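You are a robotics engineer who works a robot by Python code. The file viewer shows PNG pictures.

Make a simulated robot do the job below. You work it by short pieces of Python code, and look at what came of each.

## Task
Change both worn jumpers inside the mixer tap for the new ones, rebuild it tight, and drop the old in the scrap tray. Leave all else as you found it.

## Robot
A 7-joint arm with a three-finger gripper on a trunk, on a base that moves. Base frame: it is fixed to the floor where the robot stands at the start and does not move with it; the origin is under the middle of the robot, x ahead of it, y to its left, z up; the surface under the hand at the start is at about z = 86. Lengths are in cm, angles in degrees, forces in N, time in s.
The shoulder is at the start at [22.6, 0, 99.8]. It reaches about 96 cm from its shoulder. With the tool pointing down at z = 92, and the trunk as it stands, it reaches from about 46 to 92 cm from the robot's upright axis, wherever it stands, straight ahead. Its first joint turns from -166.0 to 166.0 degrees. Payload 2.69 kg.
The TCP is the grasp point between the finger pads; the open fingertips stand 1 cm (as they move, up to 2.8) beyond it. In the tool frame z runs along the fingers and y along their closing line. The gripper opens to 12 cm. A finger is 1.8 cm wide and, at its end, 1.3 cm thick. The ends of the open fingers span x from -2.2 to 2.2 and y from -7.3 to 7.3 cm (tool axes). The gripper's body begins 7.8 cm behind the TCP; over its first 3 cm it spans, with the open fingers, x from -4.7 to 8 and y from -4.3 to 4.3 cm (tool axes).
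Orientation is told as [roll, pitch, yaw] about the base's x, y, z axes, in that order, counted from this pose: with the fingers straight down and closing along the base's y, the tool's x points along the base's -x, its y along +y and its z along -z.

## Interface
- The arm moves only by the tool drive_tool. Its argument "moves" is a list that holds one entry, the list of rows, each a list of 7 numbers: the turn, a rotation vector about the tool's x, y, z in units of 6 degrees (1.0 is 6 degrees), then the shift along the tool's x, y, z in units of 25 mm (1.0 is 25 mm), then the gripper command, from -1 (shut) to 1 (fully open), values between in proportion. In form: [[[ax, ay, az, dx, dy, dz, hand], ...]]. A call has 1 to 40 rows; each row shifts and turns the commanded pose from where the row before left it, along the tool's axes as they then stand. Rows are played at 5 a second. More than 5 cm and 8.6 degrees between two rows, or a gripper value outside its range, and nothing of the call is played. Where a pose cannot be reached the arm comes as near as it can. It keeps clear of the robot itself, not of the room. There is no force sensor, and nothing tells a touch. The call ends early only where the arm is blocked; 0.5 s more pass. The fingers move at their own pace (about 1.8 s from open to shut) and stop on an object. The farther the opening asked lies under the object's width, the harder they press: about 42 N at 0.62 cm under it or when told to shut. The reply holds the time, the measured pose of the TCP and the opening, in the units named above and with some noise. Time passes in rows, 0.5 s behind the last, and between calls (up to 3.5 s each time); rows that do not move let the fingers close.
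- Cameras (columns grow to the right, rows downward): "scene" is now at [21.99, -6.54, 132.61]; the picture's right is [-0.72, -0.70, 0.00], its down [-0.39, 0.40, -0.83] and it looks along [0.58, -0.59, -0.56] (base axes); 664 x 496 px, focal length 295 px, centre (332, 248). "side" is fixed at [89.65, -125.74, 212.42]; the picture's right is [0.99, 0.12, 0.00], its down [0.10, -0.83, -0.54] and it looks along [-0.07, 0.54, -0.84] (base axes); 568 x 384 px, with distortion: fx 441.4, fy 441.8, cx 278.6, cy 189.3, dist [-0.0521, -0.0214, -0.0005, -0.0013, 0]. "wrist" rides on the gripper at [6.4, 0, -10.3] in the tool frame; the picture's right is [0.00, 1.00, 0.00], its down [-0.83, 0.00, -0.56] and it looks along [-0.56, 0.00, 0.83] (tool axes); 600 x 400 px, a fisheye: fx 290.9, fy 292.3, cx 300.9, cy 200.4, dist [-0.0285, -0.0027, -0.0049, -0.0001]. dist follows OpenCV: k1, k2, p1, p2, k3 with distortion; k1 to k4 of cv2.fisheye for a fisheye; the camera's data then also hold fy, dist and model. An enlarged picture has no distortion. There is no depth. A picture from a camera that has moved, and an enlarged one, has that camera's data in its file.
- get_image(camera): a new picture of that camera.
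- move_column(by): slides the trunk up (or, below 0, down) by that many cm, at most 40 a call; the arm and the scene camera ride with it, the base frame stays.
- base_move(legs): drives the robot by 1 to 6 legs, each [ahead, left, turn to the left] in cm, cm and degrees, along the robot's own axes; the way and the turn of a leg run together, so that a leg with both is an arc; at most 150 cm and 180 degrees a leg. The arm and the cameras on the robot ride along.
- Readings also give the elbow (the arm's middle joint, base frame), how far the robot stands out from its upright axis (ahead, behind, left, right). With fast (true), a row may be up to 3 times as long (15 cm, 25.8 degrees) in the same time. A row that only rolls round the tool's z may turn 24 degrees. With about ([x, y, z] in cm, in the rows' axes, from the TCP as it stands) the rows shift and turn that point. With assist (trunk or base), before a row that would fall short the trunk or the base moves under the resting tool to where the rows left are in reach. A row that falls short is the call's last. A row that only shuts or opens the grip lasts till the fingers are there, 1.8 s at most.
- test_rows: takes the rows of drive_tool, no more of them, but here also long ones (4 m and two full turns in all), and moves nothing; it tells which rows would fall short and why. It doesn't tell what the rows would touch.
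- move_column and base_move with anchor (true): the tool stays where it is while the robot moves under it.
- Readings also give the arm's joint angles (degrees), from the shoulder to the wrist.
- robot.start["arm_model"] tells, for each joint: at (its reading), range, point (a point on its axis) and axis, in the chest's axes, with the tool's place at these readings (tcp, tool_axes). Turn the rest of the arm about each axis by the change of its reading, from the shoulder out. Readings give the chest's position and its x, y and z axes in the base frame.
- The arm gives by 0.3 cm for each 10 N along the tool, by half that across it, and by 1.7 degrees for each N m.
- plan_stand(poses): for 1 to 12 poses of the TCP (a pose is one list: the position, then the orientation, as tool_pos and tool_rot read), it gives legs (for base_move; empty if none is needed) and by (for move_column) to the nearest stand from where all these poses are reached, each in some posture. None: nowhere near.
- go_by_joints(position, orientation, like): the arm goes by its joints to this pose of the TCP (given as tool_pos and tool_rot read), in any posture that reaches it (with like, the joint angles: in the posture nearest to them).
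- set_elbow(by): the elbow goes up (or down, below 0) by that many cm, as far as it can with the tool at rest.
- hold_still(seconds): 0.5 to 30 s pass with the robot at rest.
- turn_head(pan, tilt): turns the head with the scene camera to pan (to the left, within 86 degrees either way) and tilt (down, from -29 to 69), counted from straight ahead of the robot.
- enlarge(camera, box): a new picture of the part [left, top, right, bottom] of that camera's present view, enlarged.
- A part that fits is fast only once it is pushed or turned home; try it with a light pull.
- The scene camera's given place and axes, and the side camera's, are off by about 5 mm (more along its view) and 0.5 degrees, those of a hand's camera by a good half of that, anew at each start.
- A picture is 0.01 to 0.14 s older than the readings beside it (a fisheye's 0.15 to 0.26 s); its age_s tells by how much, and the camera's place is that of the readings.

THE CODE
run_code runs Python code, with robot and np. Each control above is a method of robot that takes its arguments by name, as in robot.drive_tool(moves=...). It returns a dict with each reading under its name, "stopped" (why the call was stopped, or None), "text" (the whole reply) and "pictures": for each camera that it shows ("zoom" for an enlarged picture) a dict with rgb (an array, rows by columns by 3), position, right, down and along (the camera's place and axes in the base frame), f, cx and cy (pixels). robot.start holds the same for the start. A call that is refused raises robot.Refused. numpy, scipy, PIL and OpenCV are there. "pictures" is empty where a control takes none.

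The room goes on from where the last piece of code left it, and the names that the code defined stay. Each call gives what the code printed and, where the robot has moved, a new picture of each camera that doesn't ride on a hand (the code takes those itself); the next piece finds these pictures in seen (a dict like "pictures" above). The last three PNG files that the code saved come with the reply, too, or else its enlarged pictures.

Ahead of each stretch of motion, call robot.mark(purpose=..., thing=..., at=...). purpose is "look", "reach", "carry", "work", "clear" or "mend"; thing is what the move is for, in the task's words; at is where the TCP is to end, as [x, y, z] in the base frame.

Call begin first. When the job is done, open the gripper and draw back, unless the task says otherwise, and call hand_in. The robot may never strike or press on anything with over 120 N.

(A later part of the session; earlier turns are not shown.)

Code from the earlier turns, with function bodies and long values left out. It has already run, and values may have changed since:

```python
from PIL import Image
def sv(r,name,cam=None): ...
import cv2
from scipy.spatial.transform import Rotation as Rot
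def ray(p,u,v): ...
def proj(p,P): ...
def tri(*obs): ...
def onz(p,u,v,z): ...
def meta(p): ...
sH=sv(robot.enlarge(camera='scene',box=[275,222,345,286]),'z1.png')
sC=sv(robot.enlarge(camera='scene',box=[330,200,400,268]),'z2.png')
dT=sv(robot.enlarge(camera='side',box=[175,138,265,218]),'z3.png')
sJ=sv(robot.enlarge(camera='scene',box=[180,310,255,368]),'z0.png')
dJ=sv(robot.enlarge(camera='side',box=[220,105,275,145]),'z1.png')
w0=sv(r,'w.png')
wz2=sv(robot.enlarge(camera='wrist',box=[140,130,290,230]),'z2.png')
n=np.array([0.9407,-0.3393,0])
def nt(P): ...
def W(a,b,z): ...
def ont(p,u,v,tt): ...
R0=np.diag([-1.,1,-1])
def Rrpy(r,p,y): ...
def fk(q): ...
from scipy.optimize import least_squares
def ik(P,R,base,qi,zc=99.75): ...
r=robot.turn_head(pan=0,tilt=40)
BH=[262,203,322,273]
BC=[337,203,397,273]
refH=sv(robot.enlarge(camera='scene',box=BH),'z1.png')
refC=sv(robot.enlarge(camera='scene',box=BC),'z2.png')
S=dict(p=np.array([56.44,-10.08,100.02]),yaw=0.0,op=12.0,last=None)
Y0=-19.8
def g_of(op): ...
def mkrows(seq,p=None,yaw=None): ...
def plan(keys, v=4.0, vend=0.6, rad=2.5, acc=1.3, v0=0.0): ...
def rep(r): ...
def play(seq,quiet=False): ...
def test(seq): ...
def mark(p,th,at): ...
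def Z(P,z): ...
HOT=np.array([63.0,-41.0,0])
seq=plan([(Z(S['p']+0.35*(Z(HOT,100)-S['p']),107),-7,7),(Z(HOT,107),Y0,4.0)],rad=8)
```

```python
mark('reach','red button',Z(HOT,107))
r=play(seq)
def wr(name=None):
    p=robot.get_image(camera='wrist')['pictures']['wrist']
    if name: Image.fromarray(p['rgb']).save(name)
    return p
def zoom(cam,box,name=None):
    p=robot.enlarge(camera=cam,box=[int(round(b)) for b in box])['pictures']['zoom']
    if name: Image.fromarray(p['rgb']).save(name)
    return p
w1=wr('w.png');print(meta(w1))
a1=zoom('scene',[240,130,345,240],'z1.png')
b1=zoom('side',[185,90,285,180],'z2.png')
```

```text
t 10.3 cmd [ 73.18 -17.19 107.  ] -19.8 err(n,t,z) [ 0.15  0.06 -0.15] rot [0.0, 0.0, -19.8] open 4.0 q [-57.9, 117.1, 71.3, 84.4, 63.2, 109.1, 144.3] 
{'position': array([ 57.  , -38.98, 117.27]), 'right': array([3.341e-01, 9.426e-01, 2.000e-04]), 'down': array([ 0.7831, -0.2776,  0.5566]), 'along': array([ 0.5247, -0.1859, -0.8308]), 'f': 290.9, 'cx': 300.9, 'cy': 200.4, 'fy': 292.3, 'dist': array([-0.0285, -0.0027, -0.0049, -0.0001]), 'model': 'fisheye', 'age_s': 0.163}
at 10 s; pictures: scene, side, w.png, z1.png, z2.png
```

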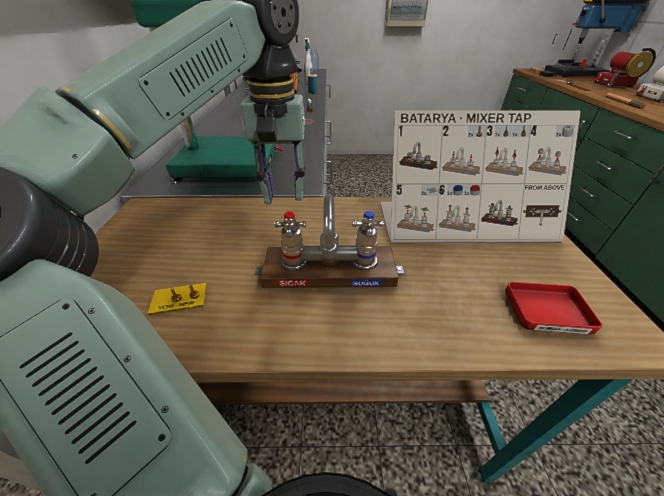

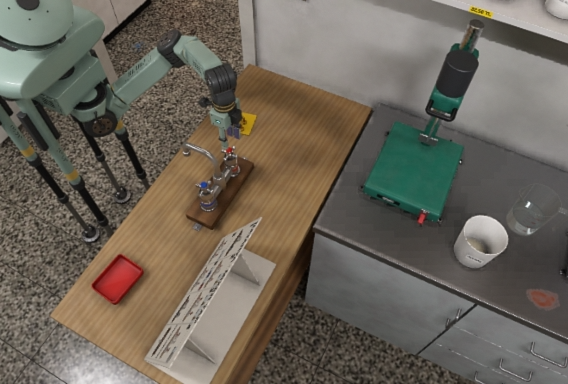

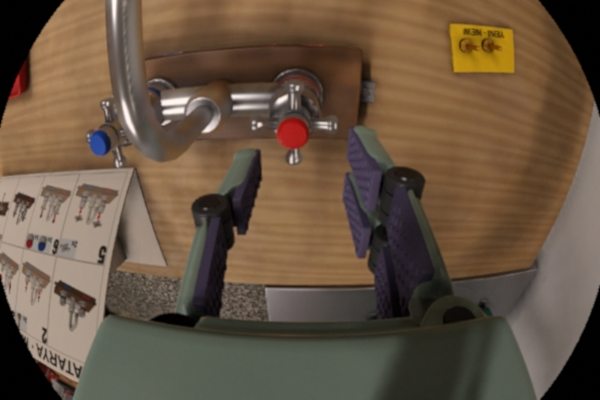

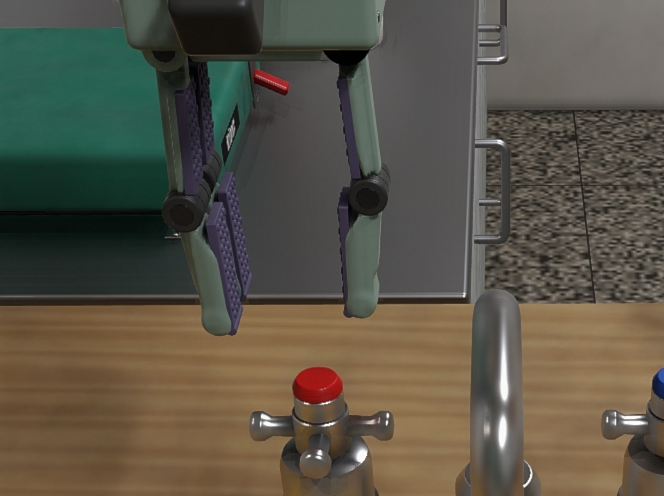

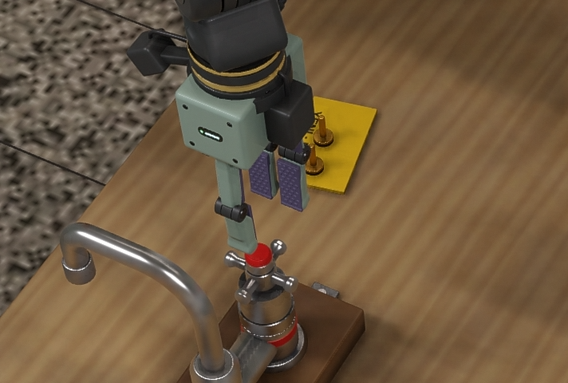

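```python
r=robot.get_image(camera='wrist');print(r.keys(),r['text'])
a1=zoom('scene',[250,165,320,235],'z1.png')
b1=zoom('side',[208,118,258,168],'z2.png')
c1=zoom('wrist',[215,90,395,270],'z3.png')
print(meta(c1))
```

```text
dict_keys(['stopped', 'text', 'taken', 'pictures']) taken
{'position': array([ 57.  , -38.98, 117.27]), 'right': array([3.341e-01, 9.426e-01, 2.000e-04]), 'down': array([ 0.7831, -0.2776,  0.5566]), 'along': array([ 0.5247, -0.1859, -0.8308]), 'f': 884.0, 'cx': 285.0, 'cy': 371.8, 'age_s': 0.163}
at 10 s; pictures: z1.png, z2.png, z3.png
```

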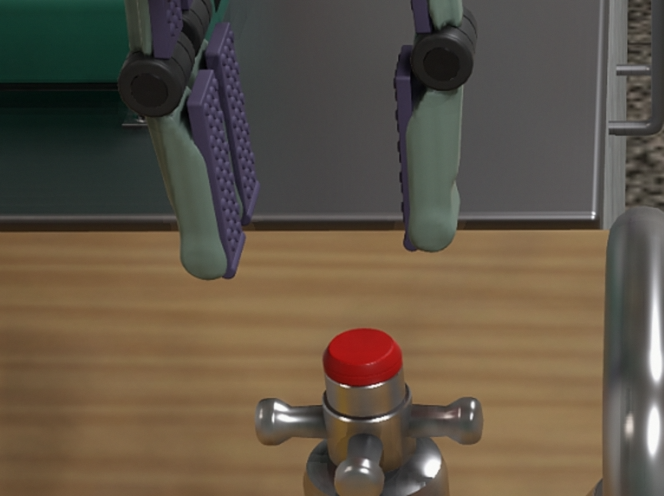

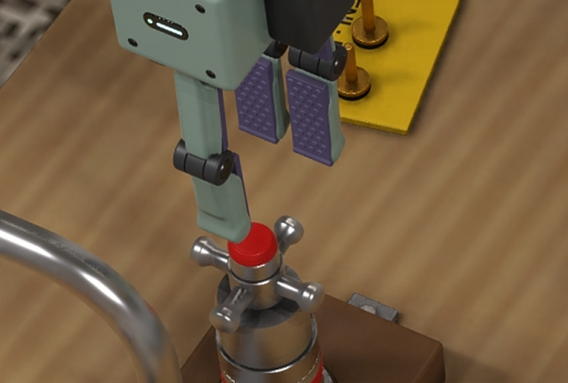

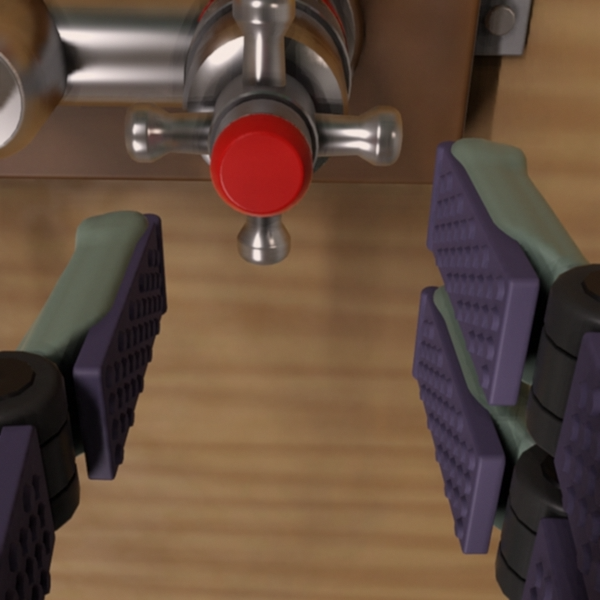

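```python
def totool(P,p=None,yaw=None):
    p=np.array(S['last']['tool_pos']) if p is None else p
    return (Rrpy(0,0,S['yaw'] if yaw is None else yaw).T@(np.array(P)-p)).round(2)
for nm,ob in dict(A_out=[(a1,234,277),(c1,439,144),(b1,239,130)],A_in=[(a1,245,233),(c1,427,247),(b1,276,143)],B_in=[(a1,250,222),(c1,421,290),(b1,293,153)],B_out=[(a1,260,183),(c1,413,375),(b1,331,166)],A_top=[(a1,215,73),(c1,508,281)],B_top=[(a1,238,-12+0),(c1,463,550),(b1,327,82)][1:],Th_n=[(a1,404,247),(c1,161,217)],Th_f=[(a1,402,205),(c1,167,310)],Th_top=[(a1,397,78),(c1,100,368)],red=[(a1,361,347),(c1,260,172),(b1,252,241)]).items():
    X,e=tri(*ob);print(nm,totool(X),e,nt(X))
    if len(ob)==3:
        X,e=tri(*ob[:2]);print('   sc+wr',totool(X),e);X,e=tri(ob[0],ob[2]);print('   sc+side',totool(X),e)
print(totool(c1['position']))
```

```text
A_out [1.98 2.48 2.69] [0.24, 0.32, 0.11] [ 71.35 -14.65 104.16]
   sc+wr [1.84 2.47 2.88] [0.27, 0.27]
   sc+side [2.07 2.68 2.75] [0.02, 0.02]
A_in [0.23 2.45 2.52] [0.22, 0.32, 0.12] [ 73.09 -14.68 104.33]
   sc+wr [0.26 2.39 2.54] [0.27, 0.27]
   sc+side [0.25 2.65 2.57] [0.03, 0.03]
B_in [-0.6   2.45  2.67] [0.25, 0.32, 0.09] [ 73.92 -14.68 104.18]
   sc+wr [-0.63  2.42  2.73] [0.28, 0.28]
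   sc+side [-0.56  2.65  2.73] [0.05, 0.05]
B_out [-2.36  2.45  2.57] [0.22, 0.33, 0.13] [ 75.68 -14.67 104.28]
   sc+wr [-2.16  2.36  2.44] [0.27, 0.27]
   sc+side [-2.37  2.65  2.59] [0.04, 0.04]
A_top [ 2.53  2.13 -2.96] [0.18, 0.18] [ 70.79 -15.   109.81]
B_top [-2.28  2.63 -2.04] [0.44, 0.44] [ 75.6  -14.5  108.89]
Th_n [ 0.92 -1.78  2.41] [0.34, 0.34] [ 72.4  -18.91 104.44]
Th_f [-0.42 -1.68  1.93] [0.4, 0.4] [ 73.75 -18.8  104.92]
Th_top [ 1.31 -1.94 -2.41] [0.26, 0.26] [ 72.01 -19.07 109.26]
red [ 0.2  -0.25  5.94] [0.31, 0.39, 0.13] [ 73.13 -17.38 100.91]
   sc+wr [ 0.28 -0.31  5.89] [0.35, 0.35]
   sc+side [0.22 0.01 6.06] [0.05, 0.05]
[  6.48  -0.2  -10.42]
at 10 s; pictures: none, as the robot has not moved
```

```python
r=robot.hold_still(seconds=0.5);S['last']=r;rep(r);print(r['text'])
w1=wr();print(meta(w1));print(totool(w1['position']))
Rt=Rrpy(*r['tool_rot']);print(Rt.T@np.array([w1['right'],w1['down'],w1['along']]).T)
Rt0=Rrpy(*robot.start['tool_rot']);print(Rt0.T@(w0['position']-np.array(robot.start['tool_pos'])));print(Rt0.T@np.array([w0['right'],w0['down'],w0['along']]).T)
c2=zoom('wrist',[430,0,540,90],'z1.png')
c3=zoom('wrist',[60,70,170,180],'z2.png')
a2=zoom('scene',[143,270,213,322],'z3.png')
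```

```text
t 10.8 cmd [ 73.18 -17.19 107.  ] -19.8 err(n,t,z) [ 0.14  0.08 -0.15] rot [0.0, -0.1, -19.8] open 4.0 q [-58.0, 117.1, 71.3, 84.5, 63.2, 109.1, 144.3] 
time: 10.8
tool_pos: [63.16, -40.97, 106.85]
tool_rot: [0.0, -0.1, -19.8]
opening: 4.0
joint angles: [-58.0, 117.1, 71.3, 84.5, 63.2, 109.1, 144.3]
elbow: [41.49, -15.55, 117.01]
trunk travel left (down, up): [-57.4, 3.9]
robot x, y, heading: [-6.43, -24.59, -19.7]
stands out: [76.3, 30.6, 32.2, 30.6]
chest position: [5.15, -28.61, 99.81]
chest axes: [[0.941, -0.3384, 0.0], [0.3384, 0.941, 0.0], [0.0, 0.0, 1.0]]
head pan, tilt: [0.0, 40.0]
{'position': array([ 57.  , -38.96, 117.27]), 'right': array([ 3.340e-01,  9.426e-01, -2.000e-04]), 'down': array([ 0.783 , -0.2773,  0.5568]), 'along': array([ 0.5248, -0.1861, -0.8306]), 'f': 290.9, 'cx': 300.9, 'cy': 200.4, 'fy': 292.3, 'dist': array([-0.0285, -0.0027, -0.0049, -0.0001]), 'model': 'fisheye', 'age_s': 0.172}
[  6.48  -0.2  -10.42]
[[ 5.04052818e-03 -8.31612201e-01 -5.55362837e-01]
 [ 1.00001268e+00  4.32555432e-03  2.67174944e-03]
 [ 1.91202914e-04 -5.55349409e-01  8.31570557e-01]]
[  6.20960657  -0.21287837 -10.29038722]
[[ 6.24532151e-03 -8.30590357e-01 -5.56897930e-01]
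 [ 9.99985435e-01  7.22162628e-03  2.22300014e-04]
 [ 3.84530880e-03 -5.56888244e-01  8.30601653e-01]]
at 11 s; pictures: scene, side, z1.png, z2.png, z3.png
```

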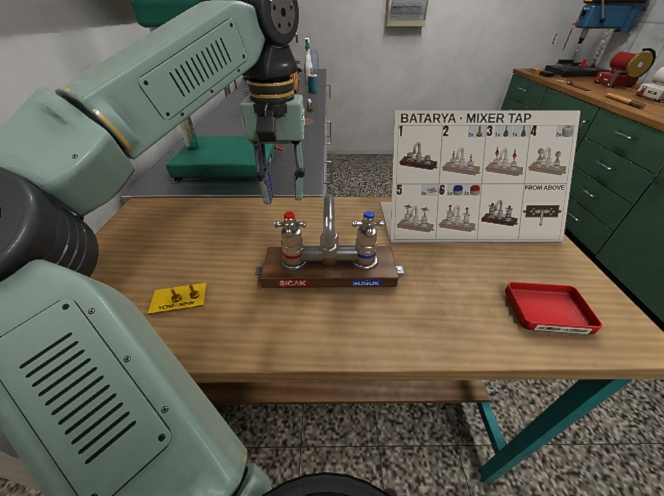

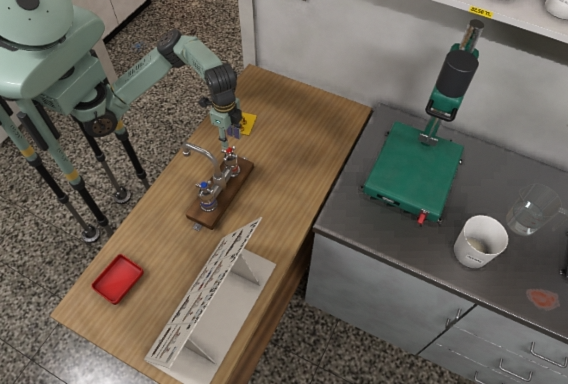

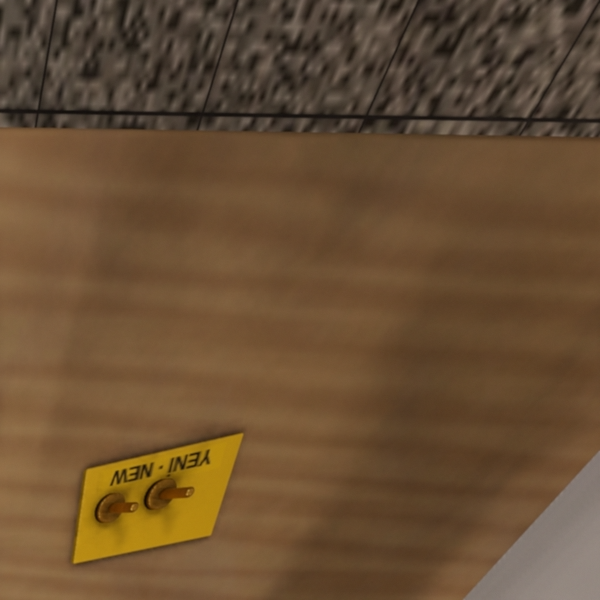

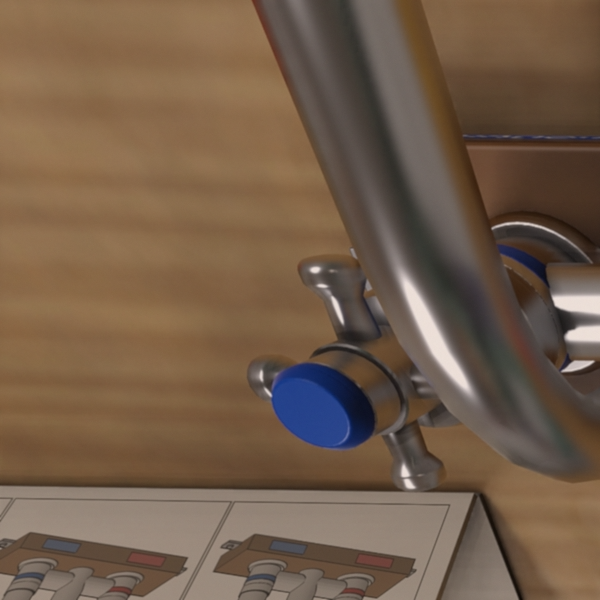

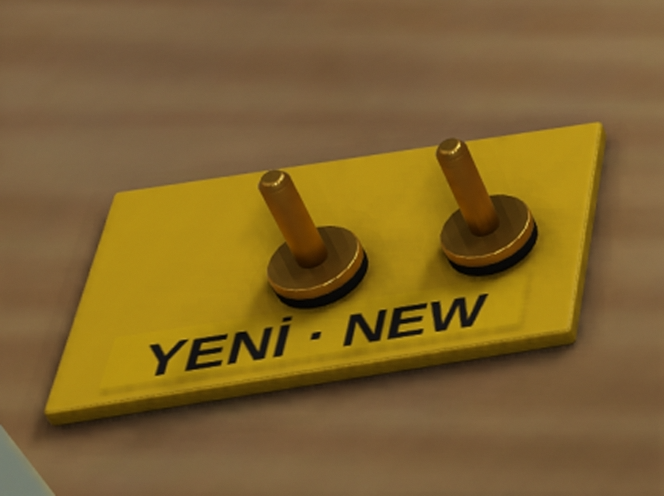

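```python
def fkw(r):
    p,R,_=fk(np.array(r['joint angles']));C=np.array(r['chest axes']).T
    return np.array(r['chest position'])+C@p,C@R
for r in (robot.start,S['last']):
    p,R=fkw(r);print(p.round(2),r['tool_pos'],Rot.from_matrix(R@R0.T).as_euler('xyz',degrees=True).round(2))
# bundle adjustment: per-camera correction in the camera's own axes
def corr(p,d):
    q=dict(p);M=np.array([p['right'],p['down'],p['along']],float).T
    q['position']=np.array(p['position'],float)+M@d[:3]
    M2=M@Rot.from_rotvec(np.radians(d[3:])).as_matrix()
    q['right'],q['down'],q['along']=M2.T
    return q
OBS=[] # (cam, pic, name, u, v)
def ob(cam,p,**kw):
    for k,(u,v) in kw.items(): OBS.append((cam,meta(p),k,u,v))
ob('scene',sH,red=(306,61),kr1=(219,161),kr2=(398,115),kr3=(348,184))
ob('scene',sC,blue=(350,109),kb1=(273,196),kb2=(415,160),kb3=(393,216))
ob('side',dT,red=(327,54),blue=(206,220),kr1=(350,48),kr2=(308,103),kr3=(297,62),kb1=(233,212),kb2=(187,273),kb3=(176,226))
ob('scene',sJ,J1=(286,191),J2=(435,112),c1=(47,297),c2=(478,84),c3=(584,242),c4=(131,487))
ob('side',dJ,J1=(249,118),J2=(225,182),c1=(374,100),c2=(299,289),c3=(153,257),c4=(232,72))
ob('scene',refH,red=(311.5,74),kr1=(221,151),kr2=(416,150),kr3=(309,206))
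ob('scene',refC,blue=(345.5,72),kb1=(244,148),kb2=(435,147),kb3=(350,204))
ob('scene',a2,J1=(273,178),J2=(450,146),c1=(117,193),c2=(601,123),c3=(574,333),c4=(46,411))
ob('wrist',wz2,J1=(350,330),J2=(215,319),c1=(540,398),c4=(561,212),c3=(179,163))
ob('wrist',c2,J1=(189,492),J2=(133,507),c1=(211,536),c2=(73,564),c3=(86,468),c4=(243,433))
ob('wrist',c1,red=(260,172),kr1=(385,138),kr2=(143,136))
ob('wrist',c3,blue=(314,409))
FOB=[] # (cam,pic,toolpos,toolR,name,opening,u,v)
tp1=np.array([63.16,-40.97,106.85]);tR1=Rrpy(0,-0.05,-19.8)
def fob(cam,p,tp,tR,op,**kw):
    for k,(u,v) in kw.items(): FOB.append((cam,meta(p),tp,tR,k,op,u,v))
fob('scene',a1,tp1,tR1,4.0,Ao=(234,277),Ai=(245,233),Bi=(250,222),Bo=(260,183),Tn=(404,247))
fob('side',b1,tp1,tR1,4.0,Ao=(239,130),Ai=(276,143),Bi=(293,153),Bo=(331,166))
fob('wrist',c1,tp1,tR1,4.0,Ao=(439,144),Ai=(427,247),Bi=(421,290),Bo=(413,375),Tn=(161,217),Tf=(167,310))
def fpt(k,op,g):
    xo,xi,xt,dy,z=g
    return np.array(dict(Ao=[xo,op/2+dy,z],Ai=[xi,op/2+dy,z],Bi=[-xi,op/2+dy,z],Bo=[-xo,op/2+dy,z],Tn=[xt,-op/2-dy,z],Tf=[-xt,-op/2-dy,z])[k])
CAMS=['scene','side','wrist']
def bundle():
    names=sorted({o[2] for o in OBS})
    X0=[tri(*[(o[1],o[3],o[4]) for o in OBS if o[2]==k])[0] for k in names]
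    x0=np.r_[np.zeros(18),2.2,0.4,0.9,0,2.6,np.ravel(X0)]
    sig=np.r_[[.5,.5,.8,.5,.5,.5]*2,[.3]*6]
    def f(x):
        D={c:x[6*i:6*i+6] for i,c in enumerate(CAMS)};g=x[18:23];X=dict(zip(names,x[23:].reshape(-1,3)))
        res=[]
        for cam,p,k,u,v in OBS:
            o,d=ray(corr(p,D[cam]),u,v);w=X[k]-o;res.append((w-d*(w@d))/0.07)
        for cam,p,tp,tR,k,op,u,v in FOB:
            o,d=ray(corr(p,D[cam]),u,v);w=tp+tR@fpt(k,op,g)-o;res.append((w-d*(w@d))/0.06)
        return np.r_[np.concatenate(res),x[:18]/sig,(g-[2.2,.4,.9,0,2.6])/[.1,.1,.1,.2,.3]]
    s=least_squares(f,x0);x=s.x
    D={c:x[6*i:6*i+6] for i,c in enumerate(CAMS)}
    rr=np.linalg.norm(s.fun[:3*(len(OBS)+len(FOB))].reshape(-1,3),axis=1)*0.065
    print({c:D[c].round(2) for c in D},'g',x[18:23].round(2),'rms',np.sqrt((rr**2).mean()).round(3))
    for o,e in zip(OBS+FOB,rr):
        if e>0.12: print('  res',o[0],o[2] if len(o)==5 else o[4],round(e,2))
    return D,dict(zip(names,x[23:].reshape(-1,3)))
D,LM=bundle()
for k in LM: print(k,LM[k].round(2),nt(LM[k]))
```

```text
[ 56.53 -10.08  99.93] [56.47, -10.06, 100.0] [-0.08 -0.02  0.07]
[ 63.01 -40.9  106.98] [63.16, -40.97, 106.85] [-1.000e-02 -3.000e-02 -1.972e+01]
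{'scene': array([ 0.08,  0.19,  0.11, -0.03,  0.44,  0.35]), 'side': array([ 0.01, -0.33, -0.06, -0.28, -0.15, -0.05]), 'wrist': array([-0.03, -0.1 , -0.48,  0.33,  0.2 , -0.2 ])} g [2.2  0.4  0.9  0.14 2.77] rms 0.059
  res scene Tn 0.16
J1 [ 62.58 -17.36  89.31] [64.76  4.91 89.31]
J2 [ 62.26 -20.69  89.31] [65.59  1.66 89.31]
blue [ 57.49 -55.39 100.75] [ 72.87 -32.6  100.75]
c1 [ 66.71 -13.07  86.21] [67.19 10.34 86.21]
c2 [ 65.32 -22.92  86.12] [69.22  0.6  86.12]
c3 [ 59.4  -22.09  86.14] [63.37 -0.62 86.14]
c4 [ 60.8  -12.24  86.2 ] [61.35  9.11 86.2 ]
kb1 [ 58.43 -53.03  98.29] [ 72.96 -30.06  98.29]
kb2 [ 56.55 -57.94  98.33] [ 72.86 -35.32  98.33]
kb3 [ 54.98 -54.59  98.35] [ 70.25 -32.69  98.35]
kr1 [ 63.54 -38.86  98.33] [ 72.96 -15.    98.33]
kr2 [ 61.65 -43.86  98.4 ] [ 72.88 -20.34  98.4 ]
kr3 [ 60.17 -40.48  98.36] [ 70.33 -17.66  98.36]
red [ 62.61 -41.39 100.77] [ 72.94 -17.7  100.77]
at 11 s; pictures: none, as the robot has not moved
```

```python
def C(cam,p): return corr(p,D[cam])
def zat(p,u,v,P,r=0):
    # height where the ray meets the plane n = n(P)-r (front edge of a cylinder of radius r)
    o,d=ray(p,u,v);X=o+d*((np.array(P)@n-r)-o@n)/(d@n);return nt(X)
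pH=C('scene',refH)
for nm,u,v,r_ in [('red low edge',314,115,1.03),('hub top',316,149,1.15),('hub bottom',340,197,0.9),('shroud bottom/body top',336,314,2.1),('seam',338,354,2.1),('band top',338,374,2.08)]: print(nm,zat(pH,u,v,LM['red'],r_))
_plan=plan
def plan(keys,**kw):
    # the opening changes in steps: each key's opening is ordered from the start of its leg
    idx=[(k[0],k[1],i+1) for i,k in enumerate(keys)]
    op0=S['op'];S['op']=0
    seq=_plan(idx,**kw);S['op']=op0
    return [(p,y,keys[int(np.clip(np.ceil(i-1e-6)-1,0,len(keys)-1))][2]) for p,y,i in seq]
HOT=W(72.80,-17.78,0)
mark('reach','red button',Z(HOT,102.45))
r=play(plan([(Z(HOT,105),Y0,4.0),(Z(HOT,102.45),Y0,4.0)],v=2.0,vend=0.4))
a1=zoom('scene',[258,185,328,255],'z1.png')
c1=zoom('wrist',[215,90,395,270],'z3.png')
```

```text
red low edge [ 71.91 -17.79 100.17]
hub top [ 71.79 -17.76  99.16]
hub bottom [ 72.04 -18.23  97.38]
shroud bottom/body top [ 70.84 -17.96  94.24]
seam [ 70.84 -17.89  92.77]
band top [ 70.86 -17.82  92.  ]
t 11.9 cmd [ 72.8  -17.78 102.45] -19.8 err(n,t,z) [ 0.01  0.05 -0.04] rot [0.0, 0.0, -19.8] open 4.0 q [-59.7, 113.6, 72.8, 91.5, 65.1, 105.1, 141.3]
at 12 s; pictures: scene, side, z1.png, z3.png
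```

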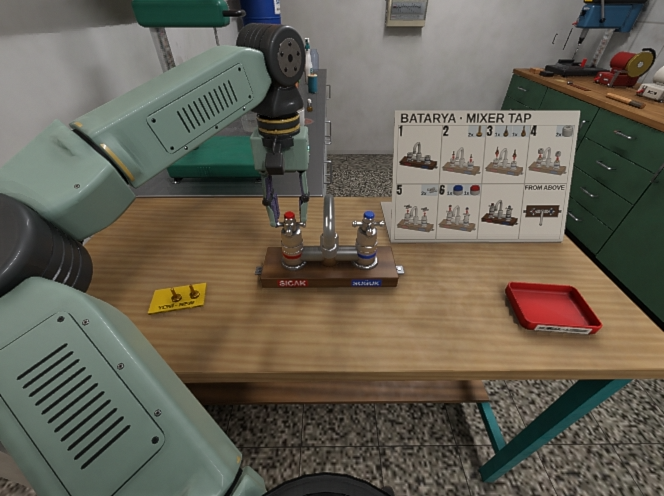

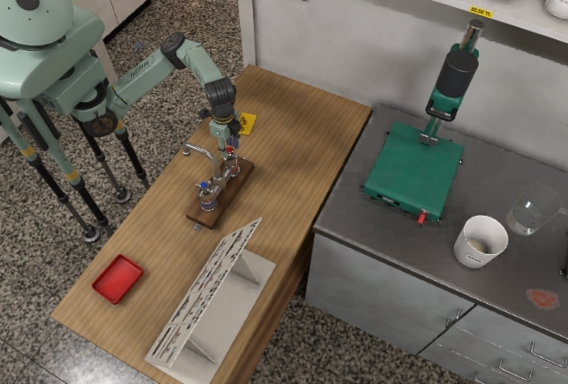

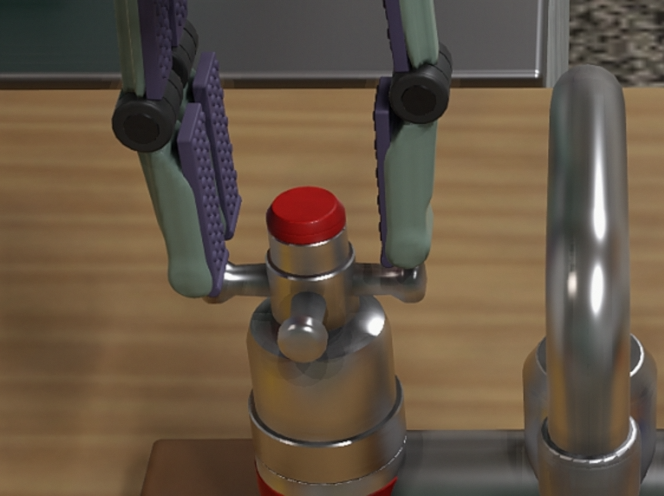

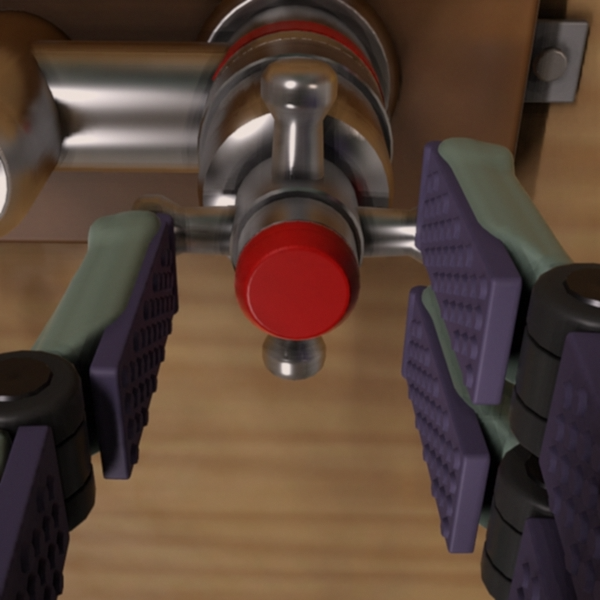

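```python
tp2=np.array(r['tool_pos']);tR2=Rrpy(*r['tool_rot'])
for nm,o in dict(red=[(305,205),(298,288)],Ao=[(218,296),(426,144)],Ai=[(228,252),(415,247)],Bi=[(231,238),(410,289)],Bo=[(241,202),(401,373)],Tn=[(385,265),(173,215)]).items():
    X,e=tri((C('scene',a1),*o[0]),(C('wrist',c1),*o[1]));print(nm,totool(X),nt(X),e)
print(totool(c1['position']),totool(c1['position'],S['p']))
print(nt(fkw(r)[0]))
```

```text
red [0.17 0.12 1.54] [ 72.64 -17.61 100.87] [0.11, 0.11]
Ao [1.95 2.26 3.15] [ 70.86 -15.47  99.26] [0.01, 0.01]
Ai [0.25 2.21 2.94] [ 72.56 -15.52  99.47] [0.02, 0.02]
Bi [-0.63  2.24  3.09] [ 73.44 -15.49  99.32] [0.0, 0.0]
Bo [-2.41  2.21  3.1 ] [ 75.22 -15.52  99.31] [0.02, 0.02]
Tn [ 0.67 -1.93  3.14] [ 72.15 -19.66  99.27] [0.09, 0.09]
[ 6.340e+00 -1.000e-02 -1.028e+01] [  6.33   0.05 -10.24]
[ 72.69 -17.7  102.45]
at 12 s; pictures: none, as the robot has not moved
```

```python
b1=zoom('side',[210,125,255,170],'z2.png')
Image.fromarray(b1['rgb']).resize((1136,768),Image.LANCZOS).save('z2.png')
```

```text
at 12 s; pictures: z2.png
```

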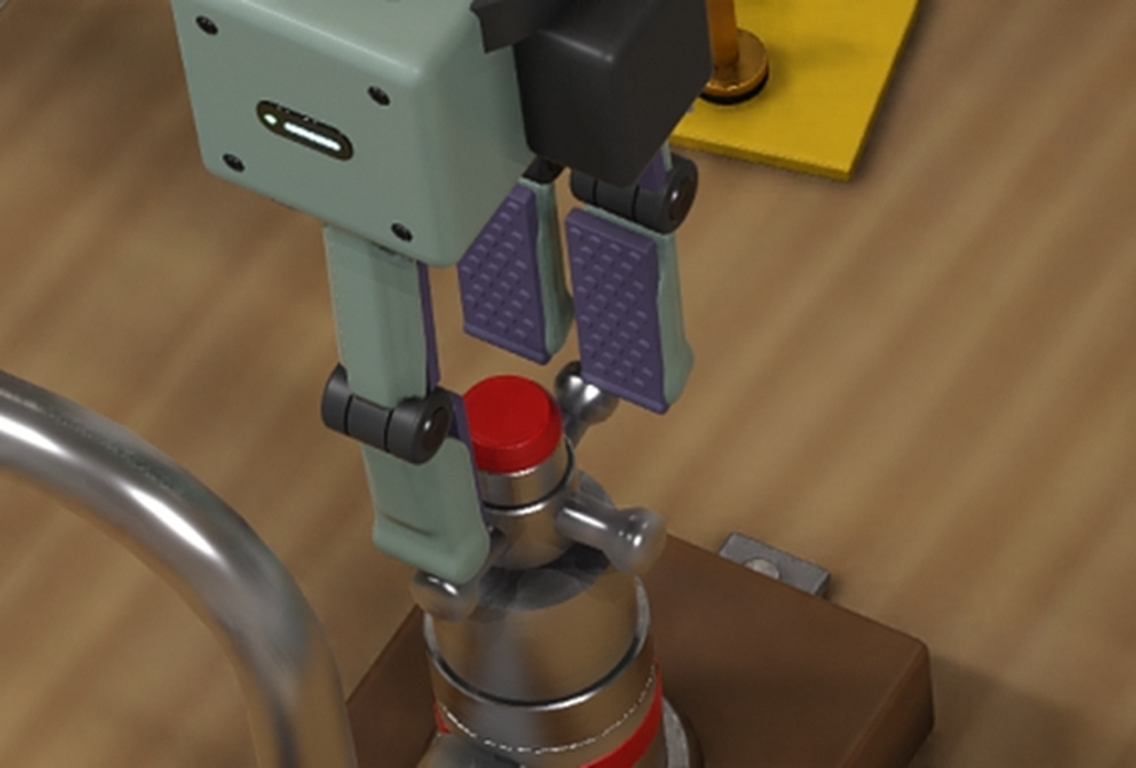

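```python
for nm,o in dict(red=[(305,205),(298,288),(508/2,411/2)],Ao=[(218,296),(426,144),(465/2,331/2)],Ai=[(228,252),(415,247),(546/2,362/2)],Bi=[(231,238),(410,289),(583/2,381/2)],Bo=[(241,202),(401,373),(665/2,412/2)]).items():
    A=(C('scene',a1),*o[0]);B=(C('wrist',c1),*o[1]);Cc=(C('side',b1),*o[2])
    X,e=tri(A,Cc);X2,e2=tri(B,Cc);print(nm,'sc+side',totool(X),nt(X),e,'wr+side',totool(X2),e2)
```

```text
red sc+side [-0.14  0.1   1.68] [ 72.96 -17.62 100.73] [0.05, 0.05] wr+side [-0.02  0.27  1.91] [0.03, 0.03]
Ao sc+side [2.19 2.23 2.96] [ 70.62 -15.5   99.45] [0.03, 0.03] wr+side [2.1  2.18 2.78] [0.03, 0.03]
Ai sc+side [0.37 2.19 2.84] [ 72.44 -15.53  99.57] [0.03, 0.03] wr+side [0.33 2.19 2.76] [0.0, 0.0]
Bi sc+side [-0.44  2.21  2.95] [ 73.25 -15.52  99.46] [0.01, 0.01] wr+side [-0.49  2.18  2.84] [0.02, 0.02]
Bo sc+side [-2.21  2.21  2.94] [ 75.03 -15.52  99.47] [0.06, 0.06] wr+side [-2.25  2.2   2.84] [0.02, 0.02]
at 12 s; pictures: none, as the robot has not moved
```

```python
c1b=zoom('wrist',[215,90,395,270],'z3.png')
def redc(p,col='r'):
    a=p['rgb'].astype(int)
    m=(a[...,0]>a[...,1]*2.2)&(a[...,0]>70) if col=='r' else (a[...,2]>a[...,0]*1.7)&(a[...,2]>70)&(a[...,1]>a[...,0])
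    nl,lab,st,ce=cv2.connectedComponentsWithStats(m.astype(np.uint8))
    i=1+np.argmax(st[1:,4]);return st[i],ce[i].round(1)
print(redc(c1),redc(c1b),c1['position'],c1b['position'])
```

```text
(array([  235,   221,   115,   120, 10907], dtype=int32), array([293.1, 280.3])) (array([  235,   221,   116,   120, 11013], dtype=int32), array([293.6, 280. ])) [ 56.51 -39.24 112.69] [ 56.51 -39.24 112.69]
at 12 s; pictures: z3.png
```

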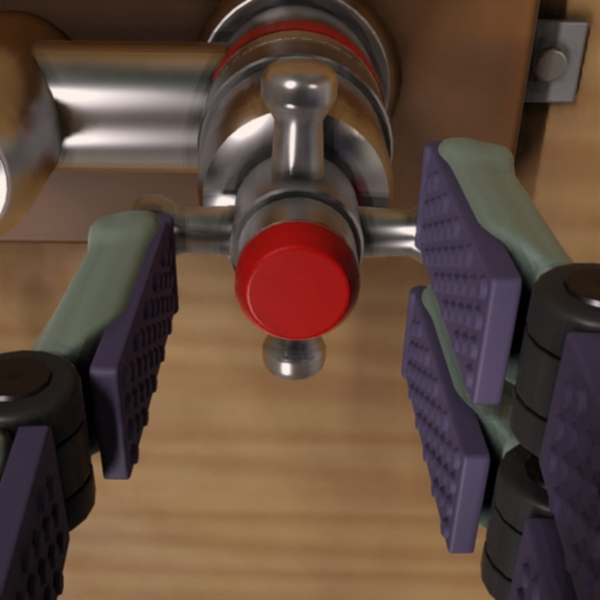

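```python
def grip(op,extra=1,quiet=False):
    return play([(S['p'].copy(),S['yaw'],op)]*(1+extra),quiet)
def dz(d,nrows=2,extra=0,quiet=False,op=None):
    p=S['p'].copy();op=S['op'] if op is None else op
    seq=[(p+[0,0,d*(i+1)/nrows],S['yaw'],op) for i in range(nrows)]
    return play(seq+[seq[-1]]*extra,quiet)
mark('work','red button',Z(HOT,103.0))
r=grip(1.0)
c2=zoom('wrist',[215,90,395,270],'z1.png')
r=dz(0.6,2,1)
c3=zoom('wrist',[215,90,395,270],'z2.png')
a1=zoom('scene',[258,185,328,255],'z3.png')
```

```text
t 13.3 cmd [ 72.8  -17.78 102.45] -19.8 err(n,t,z) [-0.14  0.03  0.03] rot [0.1, 0.0, -19.8] open 1.98 q [-59.6, 113.6, 72.8, 91.5, 65.0, 105.1, 141.0] 
t 14.0 cmd [ 72.8  -17.78 103.05] -19.8 err(n,t,z) [-0.12  0.03 -0.57] rot [-0.1, 0.1, -19.7] open 1.98 q [-59.6, 113.7, 72.7, 91.3, 64.8, 105.3, 141.1]
at 14 s; pictures: scene, side, z1.png, z2.png, z3.png
```

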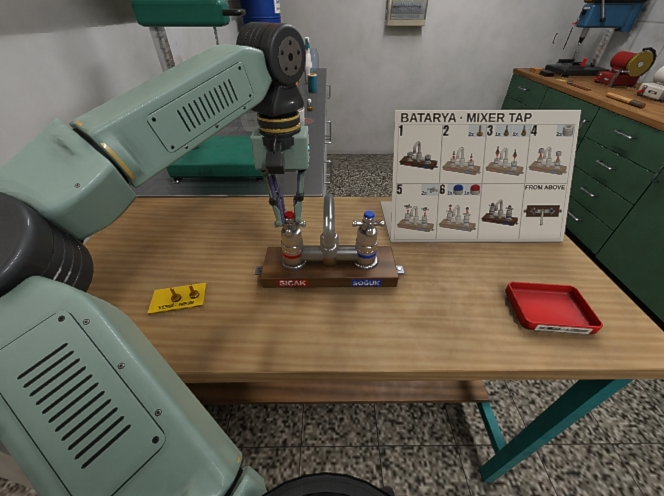

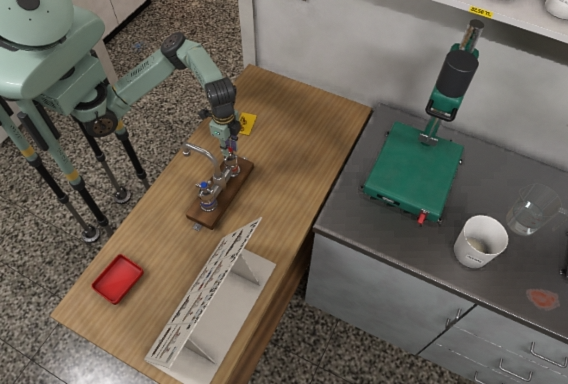

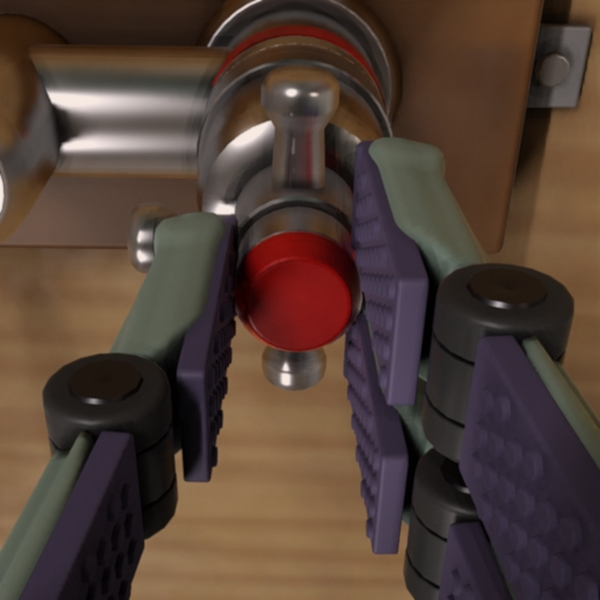

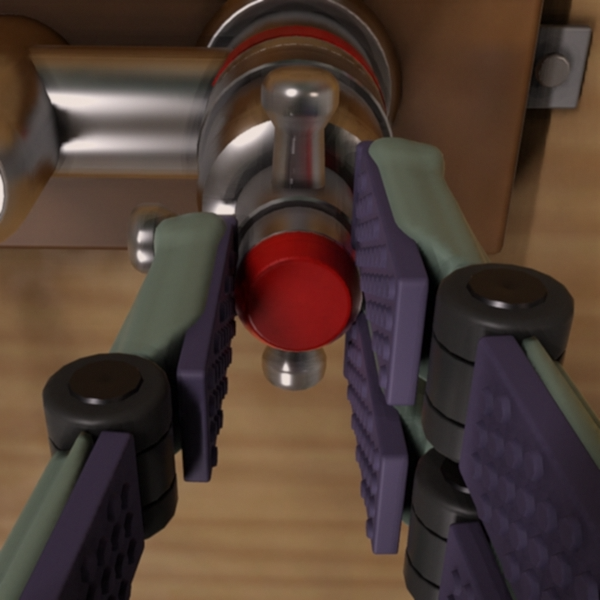

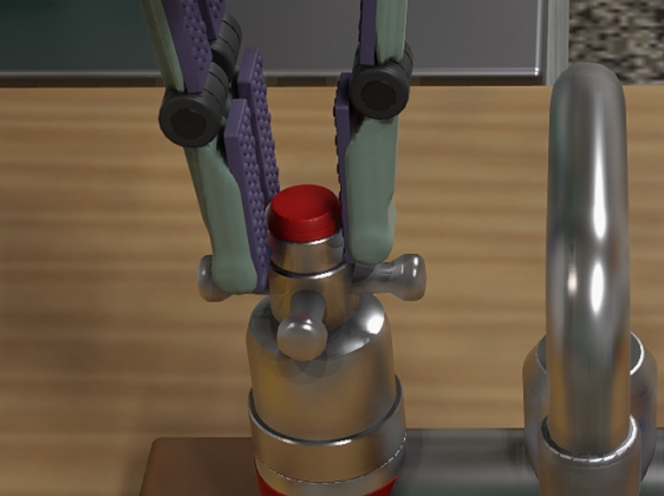

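```python
HOT=W(72.64,-17.75,0)
mark('work','red button',Z(HOT,103.6))
r=play([(Z(HOT,103.3),Y0,1.0),(Z(HOT,103.6),Y0,1.0),(Z(HOT,103.6),Y0,1.0)])
c3=zoom('wrist',[215,90,395,270],'z2.png')
a1=zoom('scene',[258,185,328,255],'z3.png')
```

```text
t 14.7 cmd [ 72.64 -17.75 103.6 ] -19.8 err(n,t,z) [ 0.25 -0.05 -1.13] rot [-0.3, 0.2, -19.8] open 1.98 q [-59.7, 113.7, 72.6, 91.1, 64.6, 105.5, 141.3]
at 15 s; pictures: scene, side, z2.png, z3.png
```

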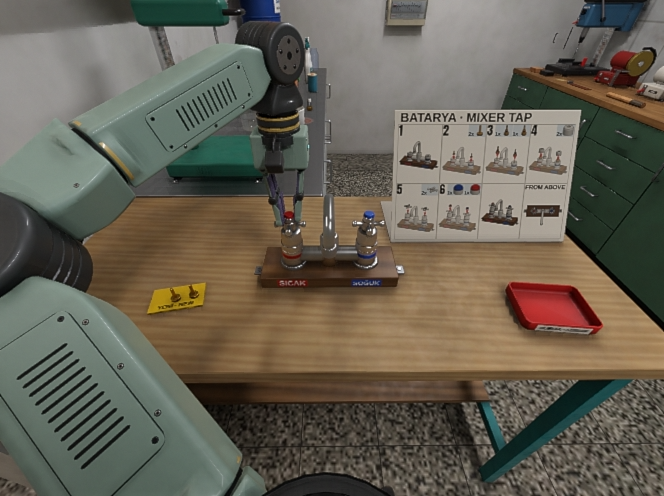

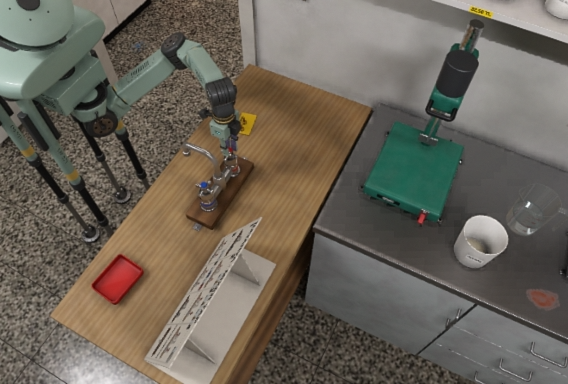

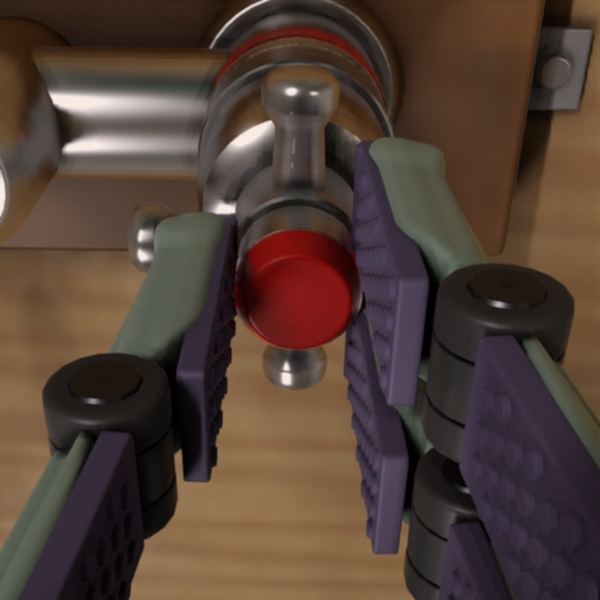

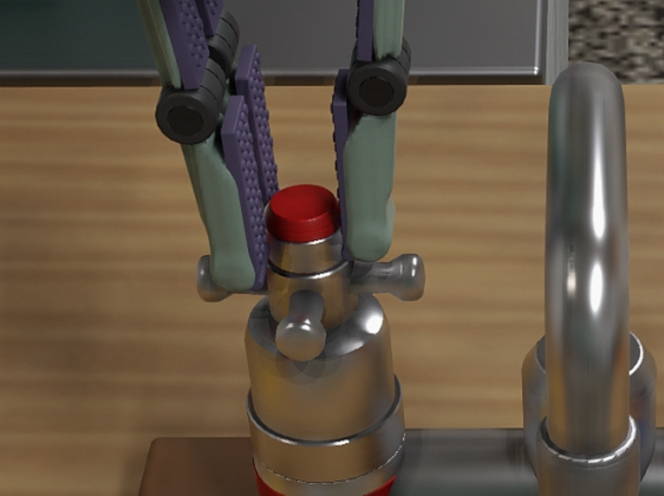

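```python
def turn(dy,step=22,op=None,extra=0,quiet=False,ease=True):
    op=S['op'] if op is None else op
    a=abs(dy);steps=[]
    if ease and a>=40:
        m=int(np.ceil((a-20)/step));steps=[10]+[(a-20)/m]*m+[10]
    else:
        m=int(np.ceil(a/step));steps=[a/m]*m
    ys=S['yaw']+np.sign(dy)*np.cumsum(steps)
    seq=[(S['p'].copy(),y,op) for y in ys]
    return seq+[seq[-1]]*extra
HOT=W(72.68,-17.75,0)
mark('work','red button',Z(HOT,102.65))
seq=[(Z(HOT,103.1),Y0,1.0),(Z(HOT,102.65),Y0,1.0)]+[(Z(HOT,102.65),Y0+a,1.0) for a in (8,20,35,50,60,60)]
r=play(seq)
c3=zoom('wrist',[215,90,395,270],'z2.png')
a1=zoom('scene',[258,185,328,255],'z3.png')
```

```text
t 16.5 cmd [ 72.68 -17.75 102.65] 40.2 err(n,t,z) [ 0.27 -0.07 -0.15] rot [-0.4, 0.2, 40.2] open 1.98 q [-60.5, 116.1, 74.7, 91.2, 62.7, 102.7, 82.5]
at 17 s; pictures: scene, side, z2.png, z3.png
```

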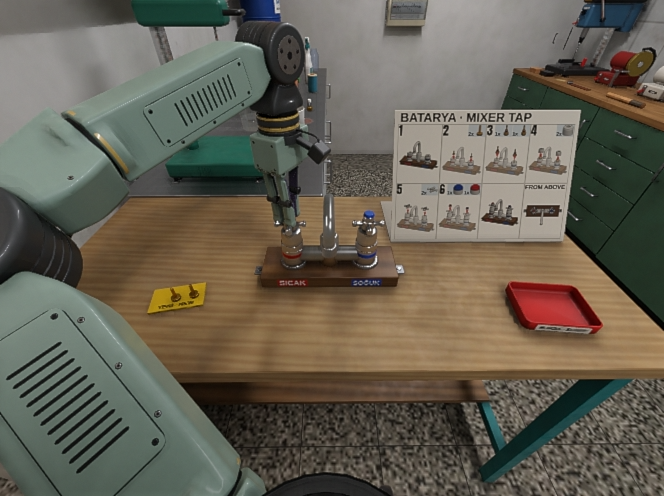

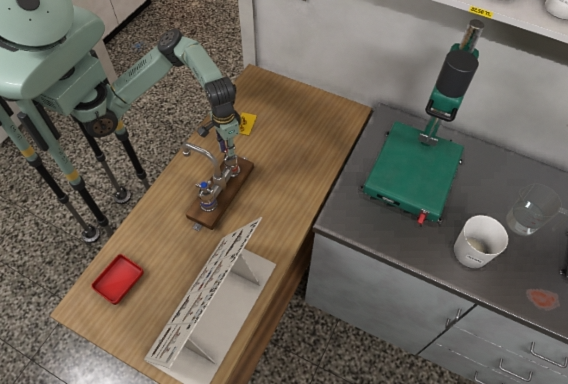

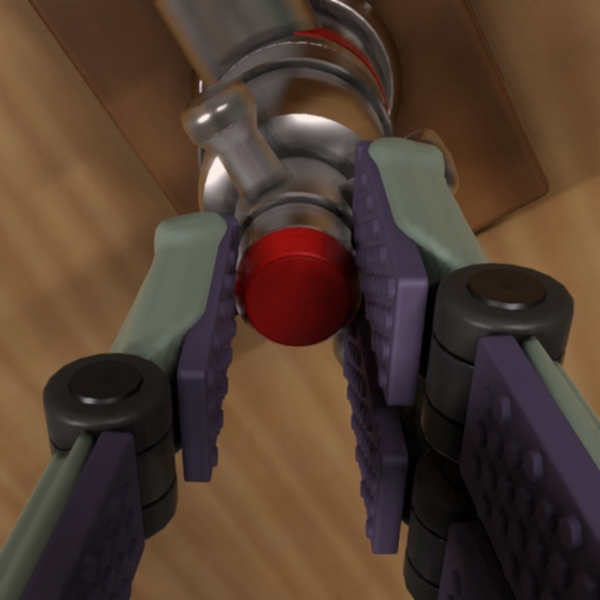

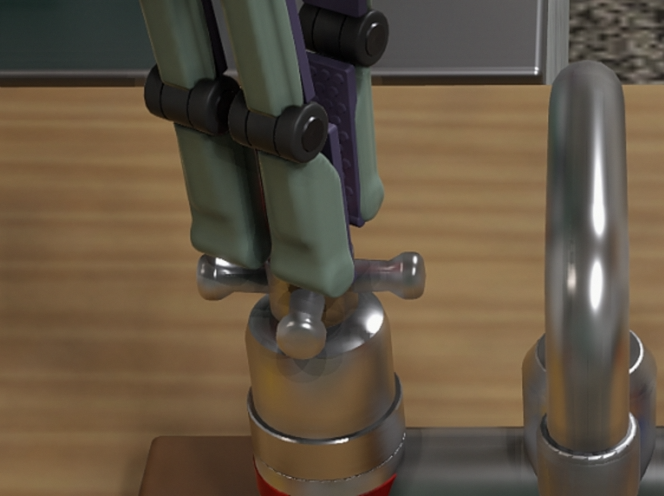

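```python
def rep(r):
    tp=np.array(r['tool_pos']);e=tp-S['p'];f=fkw(r)[0]-S['p']
    ye=(r['tool_rot'][2]-S['yaw']+180)%360-180
    print('t',r['time'],'cmd',nt(S['p']),round(S['yaw'],1),'| err',nt(e),'fk',nt(f),'rp',r['tool_rot'][:2],'yawerr',round(ye,1),'open',r['opening'],'q7',r['joint angles'][6],'q6',r['joint angles'][5],'STOP:'+str(r['stopped']) if r['stopped'] else '')
rep(r)
mark('work','red button',Z(HOT,102.85))
y=S['yaw']
seq=[(Z(HOT,102.85),y+8,1.0)]+[(Z(HOT,102.85),y+a,1.0) for a in (28,50,72,94,116,138,160,182,204,224,236,240,240)]
test(seq)
r=play(seq)
c3=zoom('wrist',[215,90,395,270],'z2.png')
a1=zoom('scene',[258,185,328,255],'z3.png')
```

```text
t 16.5 cmd [ 72.68 -17.75 102.65] 40.2 | err [ 0.27 -0.07 -0.15] fk [ 0.29 -0.14 -0.09] rp [-0.4, 0.2] yawerr 0.0 open 1.98 q7 82.5 q6 102.7 
14 rows; every row is in reach
t 19.5 cmd [ 72.68 -17.75 102.85] 280.2 | err [ 0.02  0.02 -0.2 ] fk [ 0.14  0.02 -0.24] rp [-0.1, 0.0] yawerr 0.2 open 1.98 q7 -156.9 q6 101.4
at 19 s; pictures: scene, side, z2.png, z3.png
```

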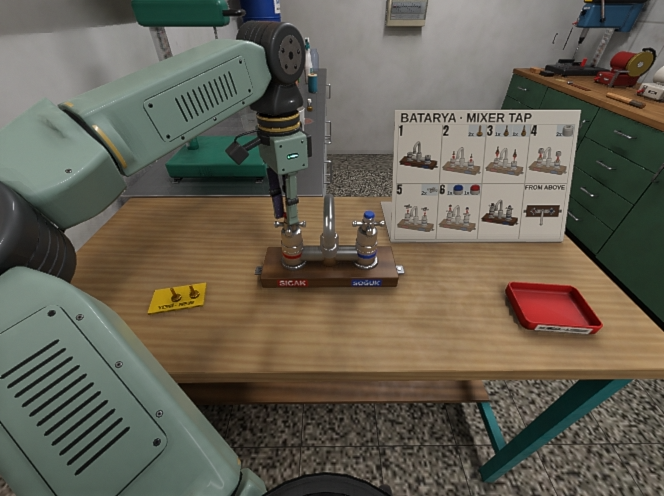

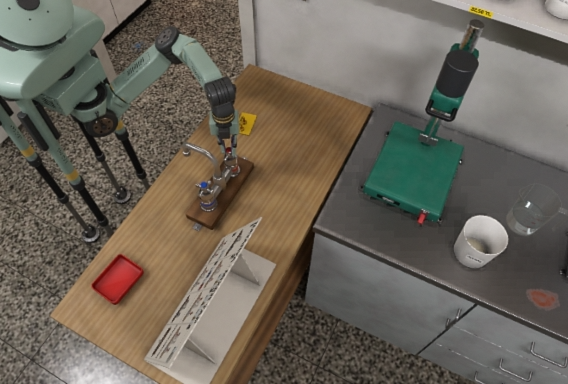

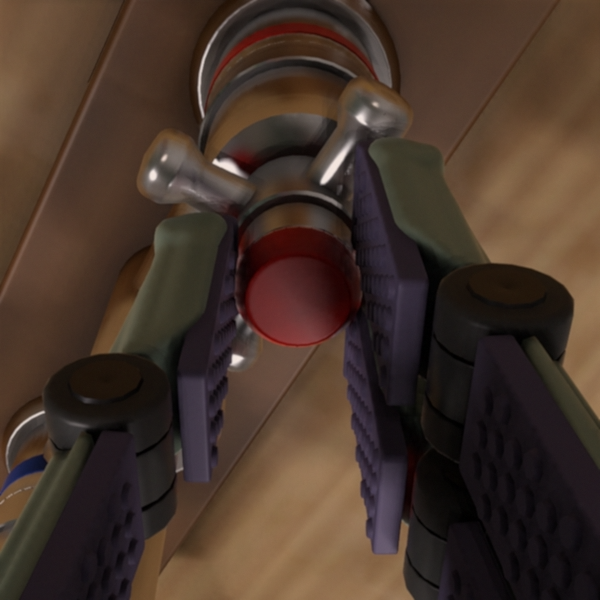

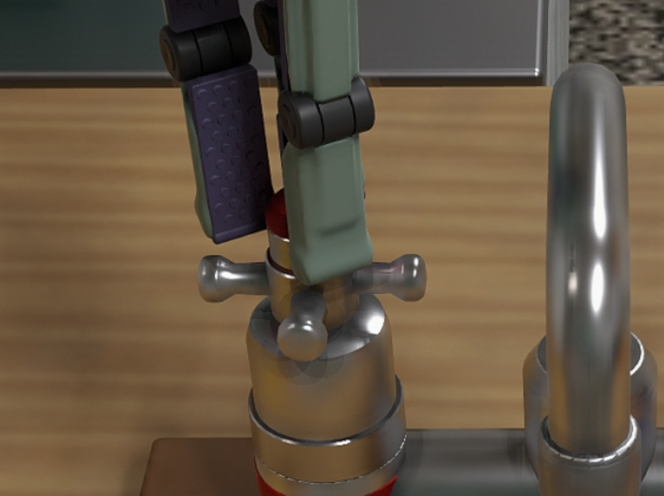

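```python
HOT=W(72.83,-17.78,0)
mark('work','red button',Z(HOT,102.6))
y=S['yaw']
seq=[(Z(HOT,102.65),y,3.4),(Z(HOT,102.6),y-6,3.4)]
ys=np.linspace(y-6,-30,15)[1:]
seq+=[(Z(HOT,102.6),a,3.4) for a in ys]+[(Z(HOT,102.6),-39.8,3.4)]
r=play(seq)
a1=zoom('scene',BH,'z3.png')
print(redc(a1),redc(refH))
def topblob(p,col,box=None):
    a=p['rgb'].astype(int)
    m=(a[...,0]>a[...,1]*2.2)&(a[...,0]>60) if col=='r' else (a[...,2]>a[...,0]*1.7)&(a[...,2]>60)
    nl,lab,st,ce=cv2.connectedComponentsWithStats(m.astype(np.uint8))
    return [(st[i].tolist(),ce[i].round(1).tolist()) for i in range(1,nl) if st[i,4]>300]
print(topblob(a1,'r'),topblob(refH,'r'))
```

```text
t 23.2 cmd [ 72.83 -17.78 102.6 ] -39.8 | err [-0.07  0.03  0.01] fk [-0.01  0.1  -0.01] rp [-0.1, 0.0] yawerr -0.2 open 3.36 q7 159.4 q6 110.1 
(array([ 277,   52,   74,   58, 3185], dtype=int32), array([310.8,  79.7])) (array([ 274,   57,   78,   59, 3629], dtype=int32), array([312.2,  86.5]))
[([277, 52, 74, 58, 3315], [310.9, 80.1]), ([263, 340, 141, 56, 3044], [332.7, 375.9])] [([274, 57, 78, 59, 3629], [312.2, 86.5]), ([264, 344, 139, 54, 3002], [332.9, 378.7])]
at 23 s; pictures: scene, side, z3.png
```

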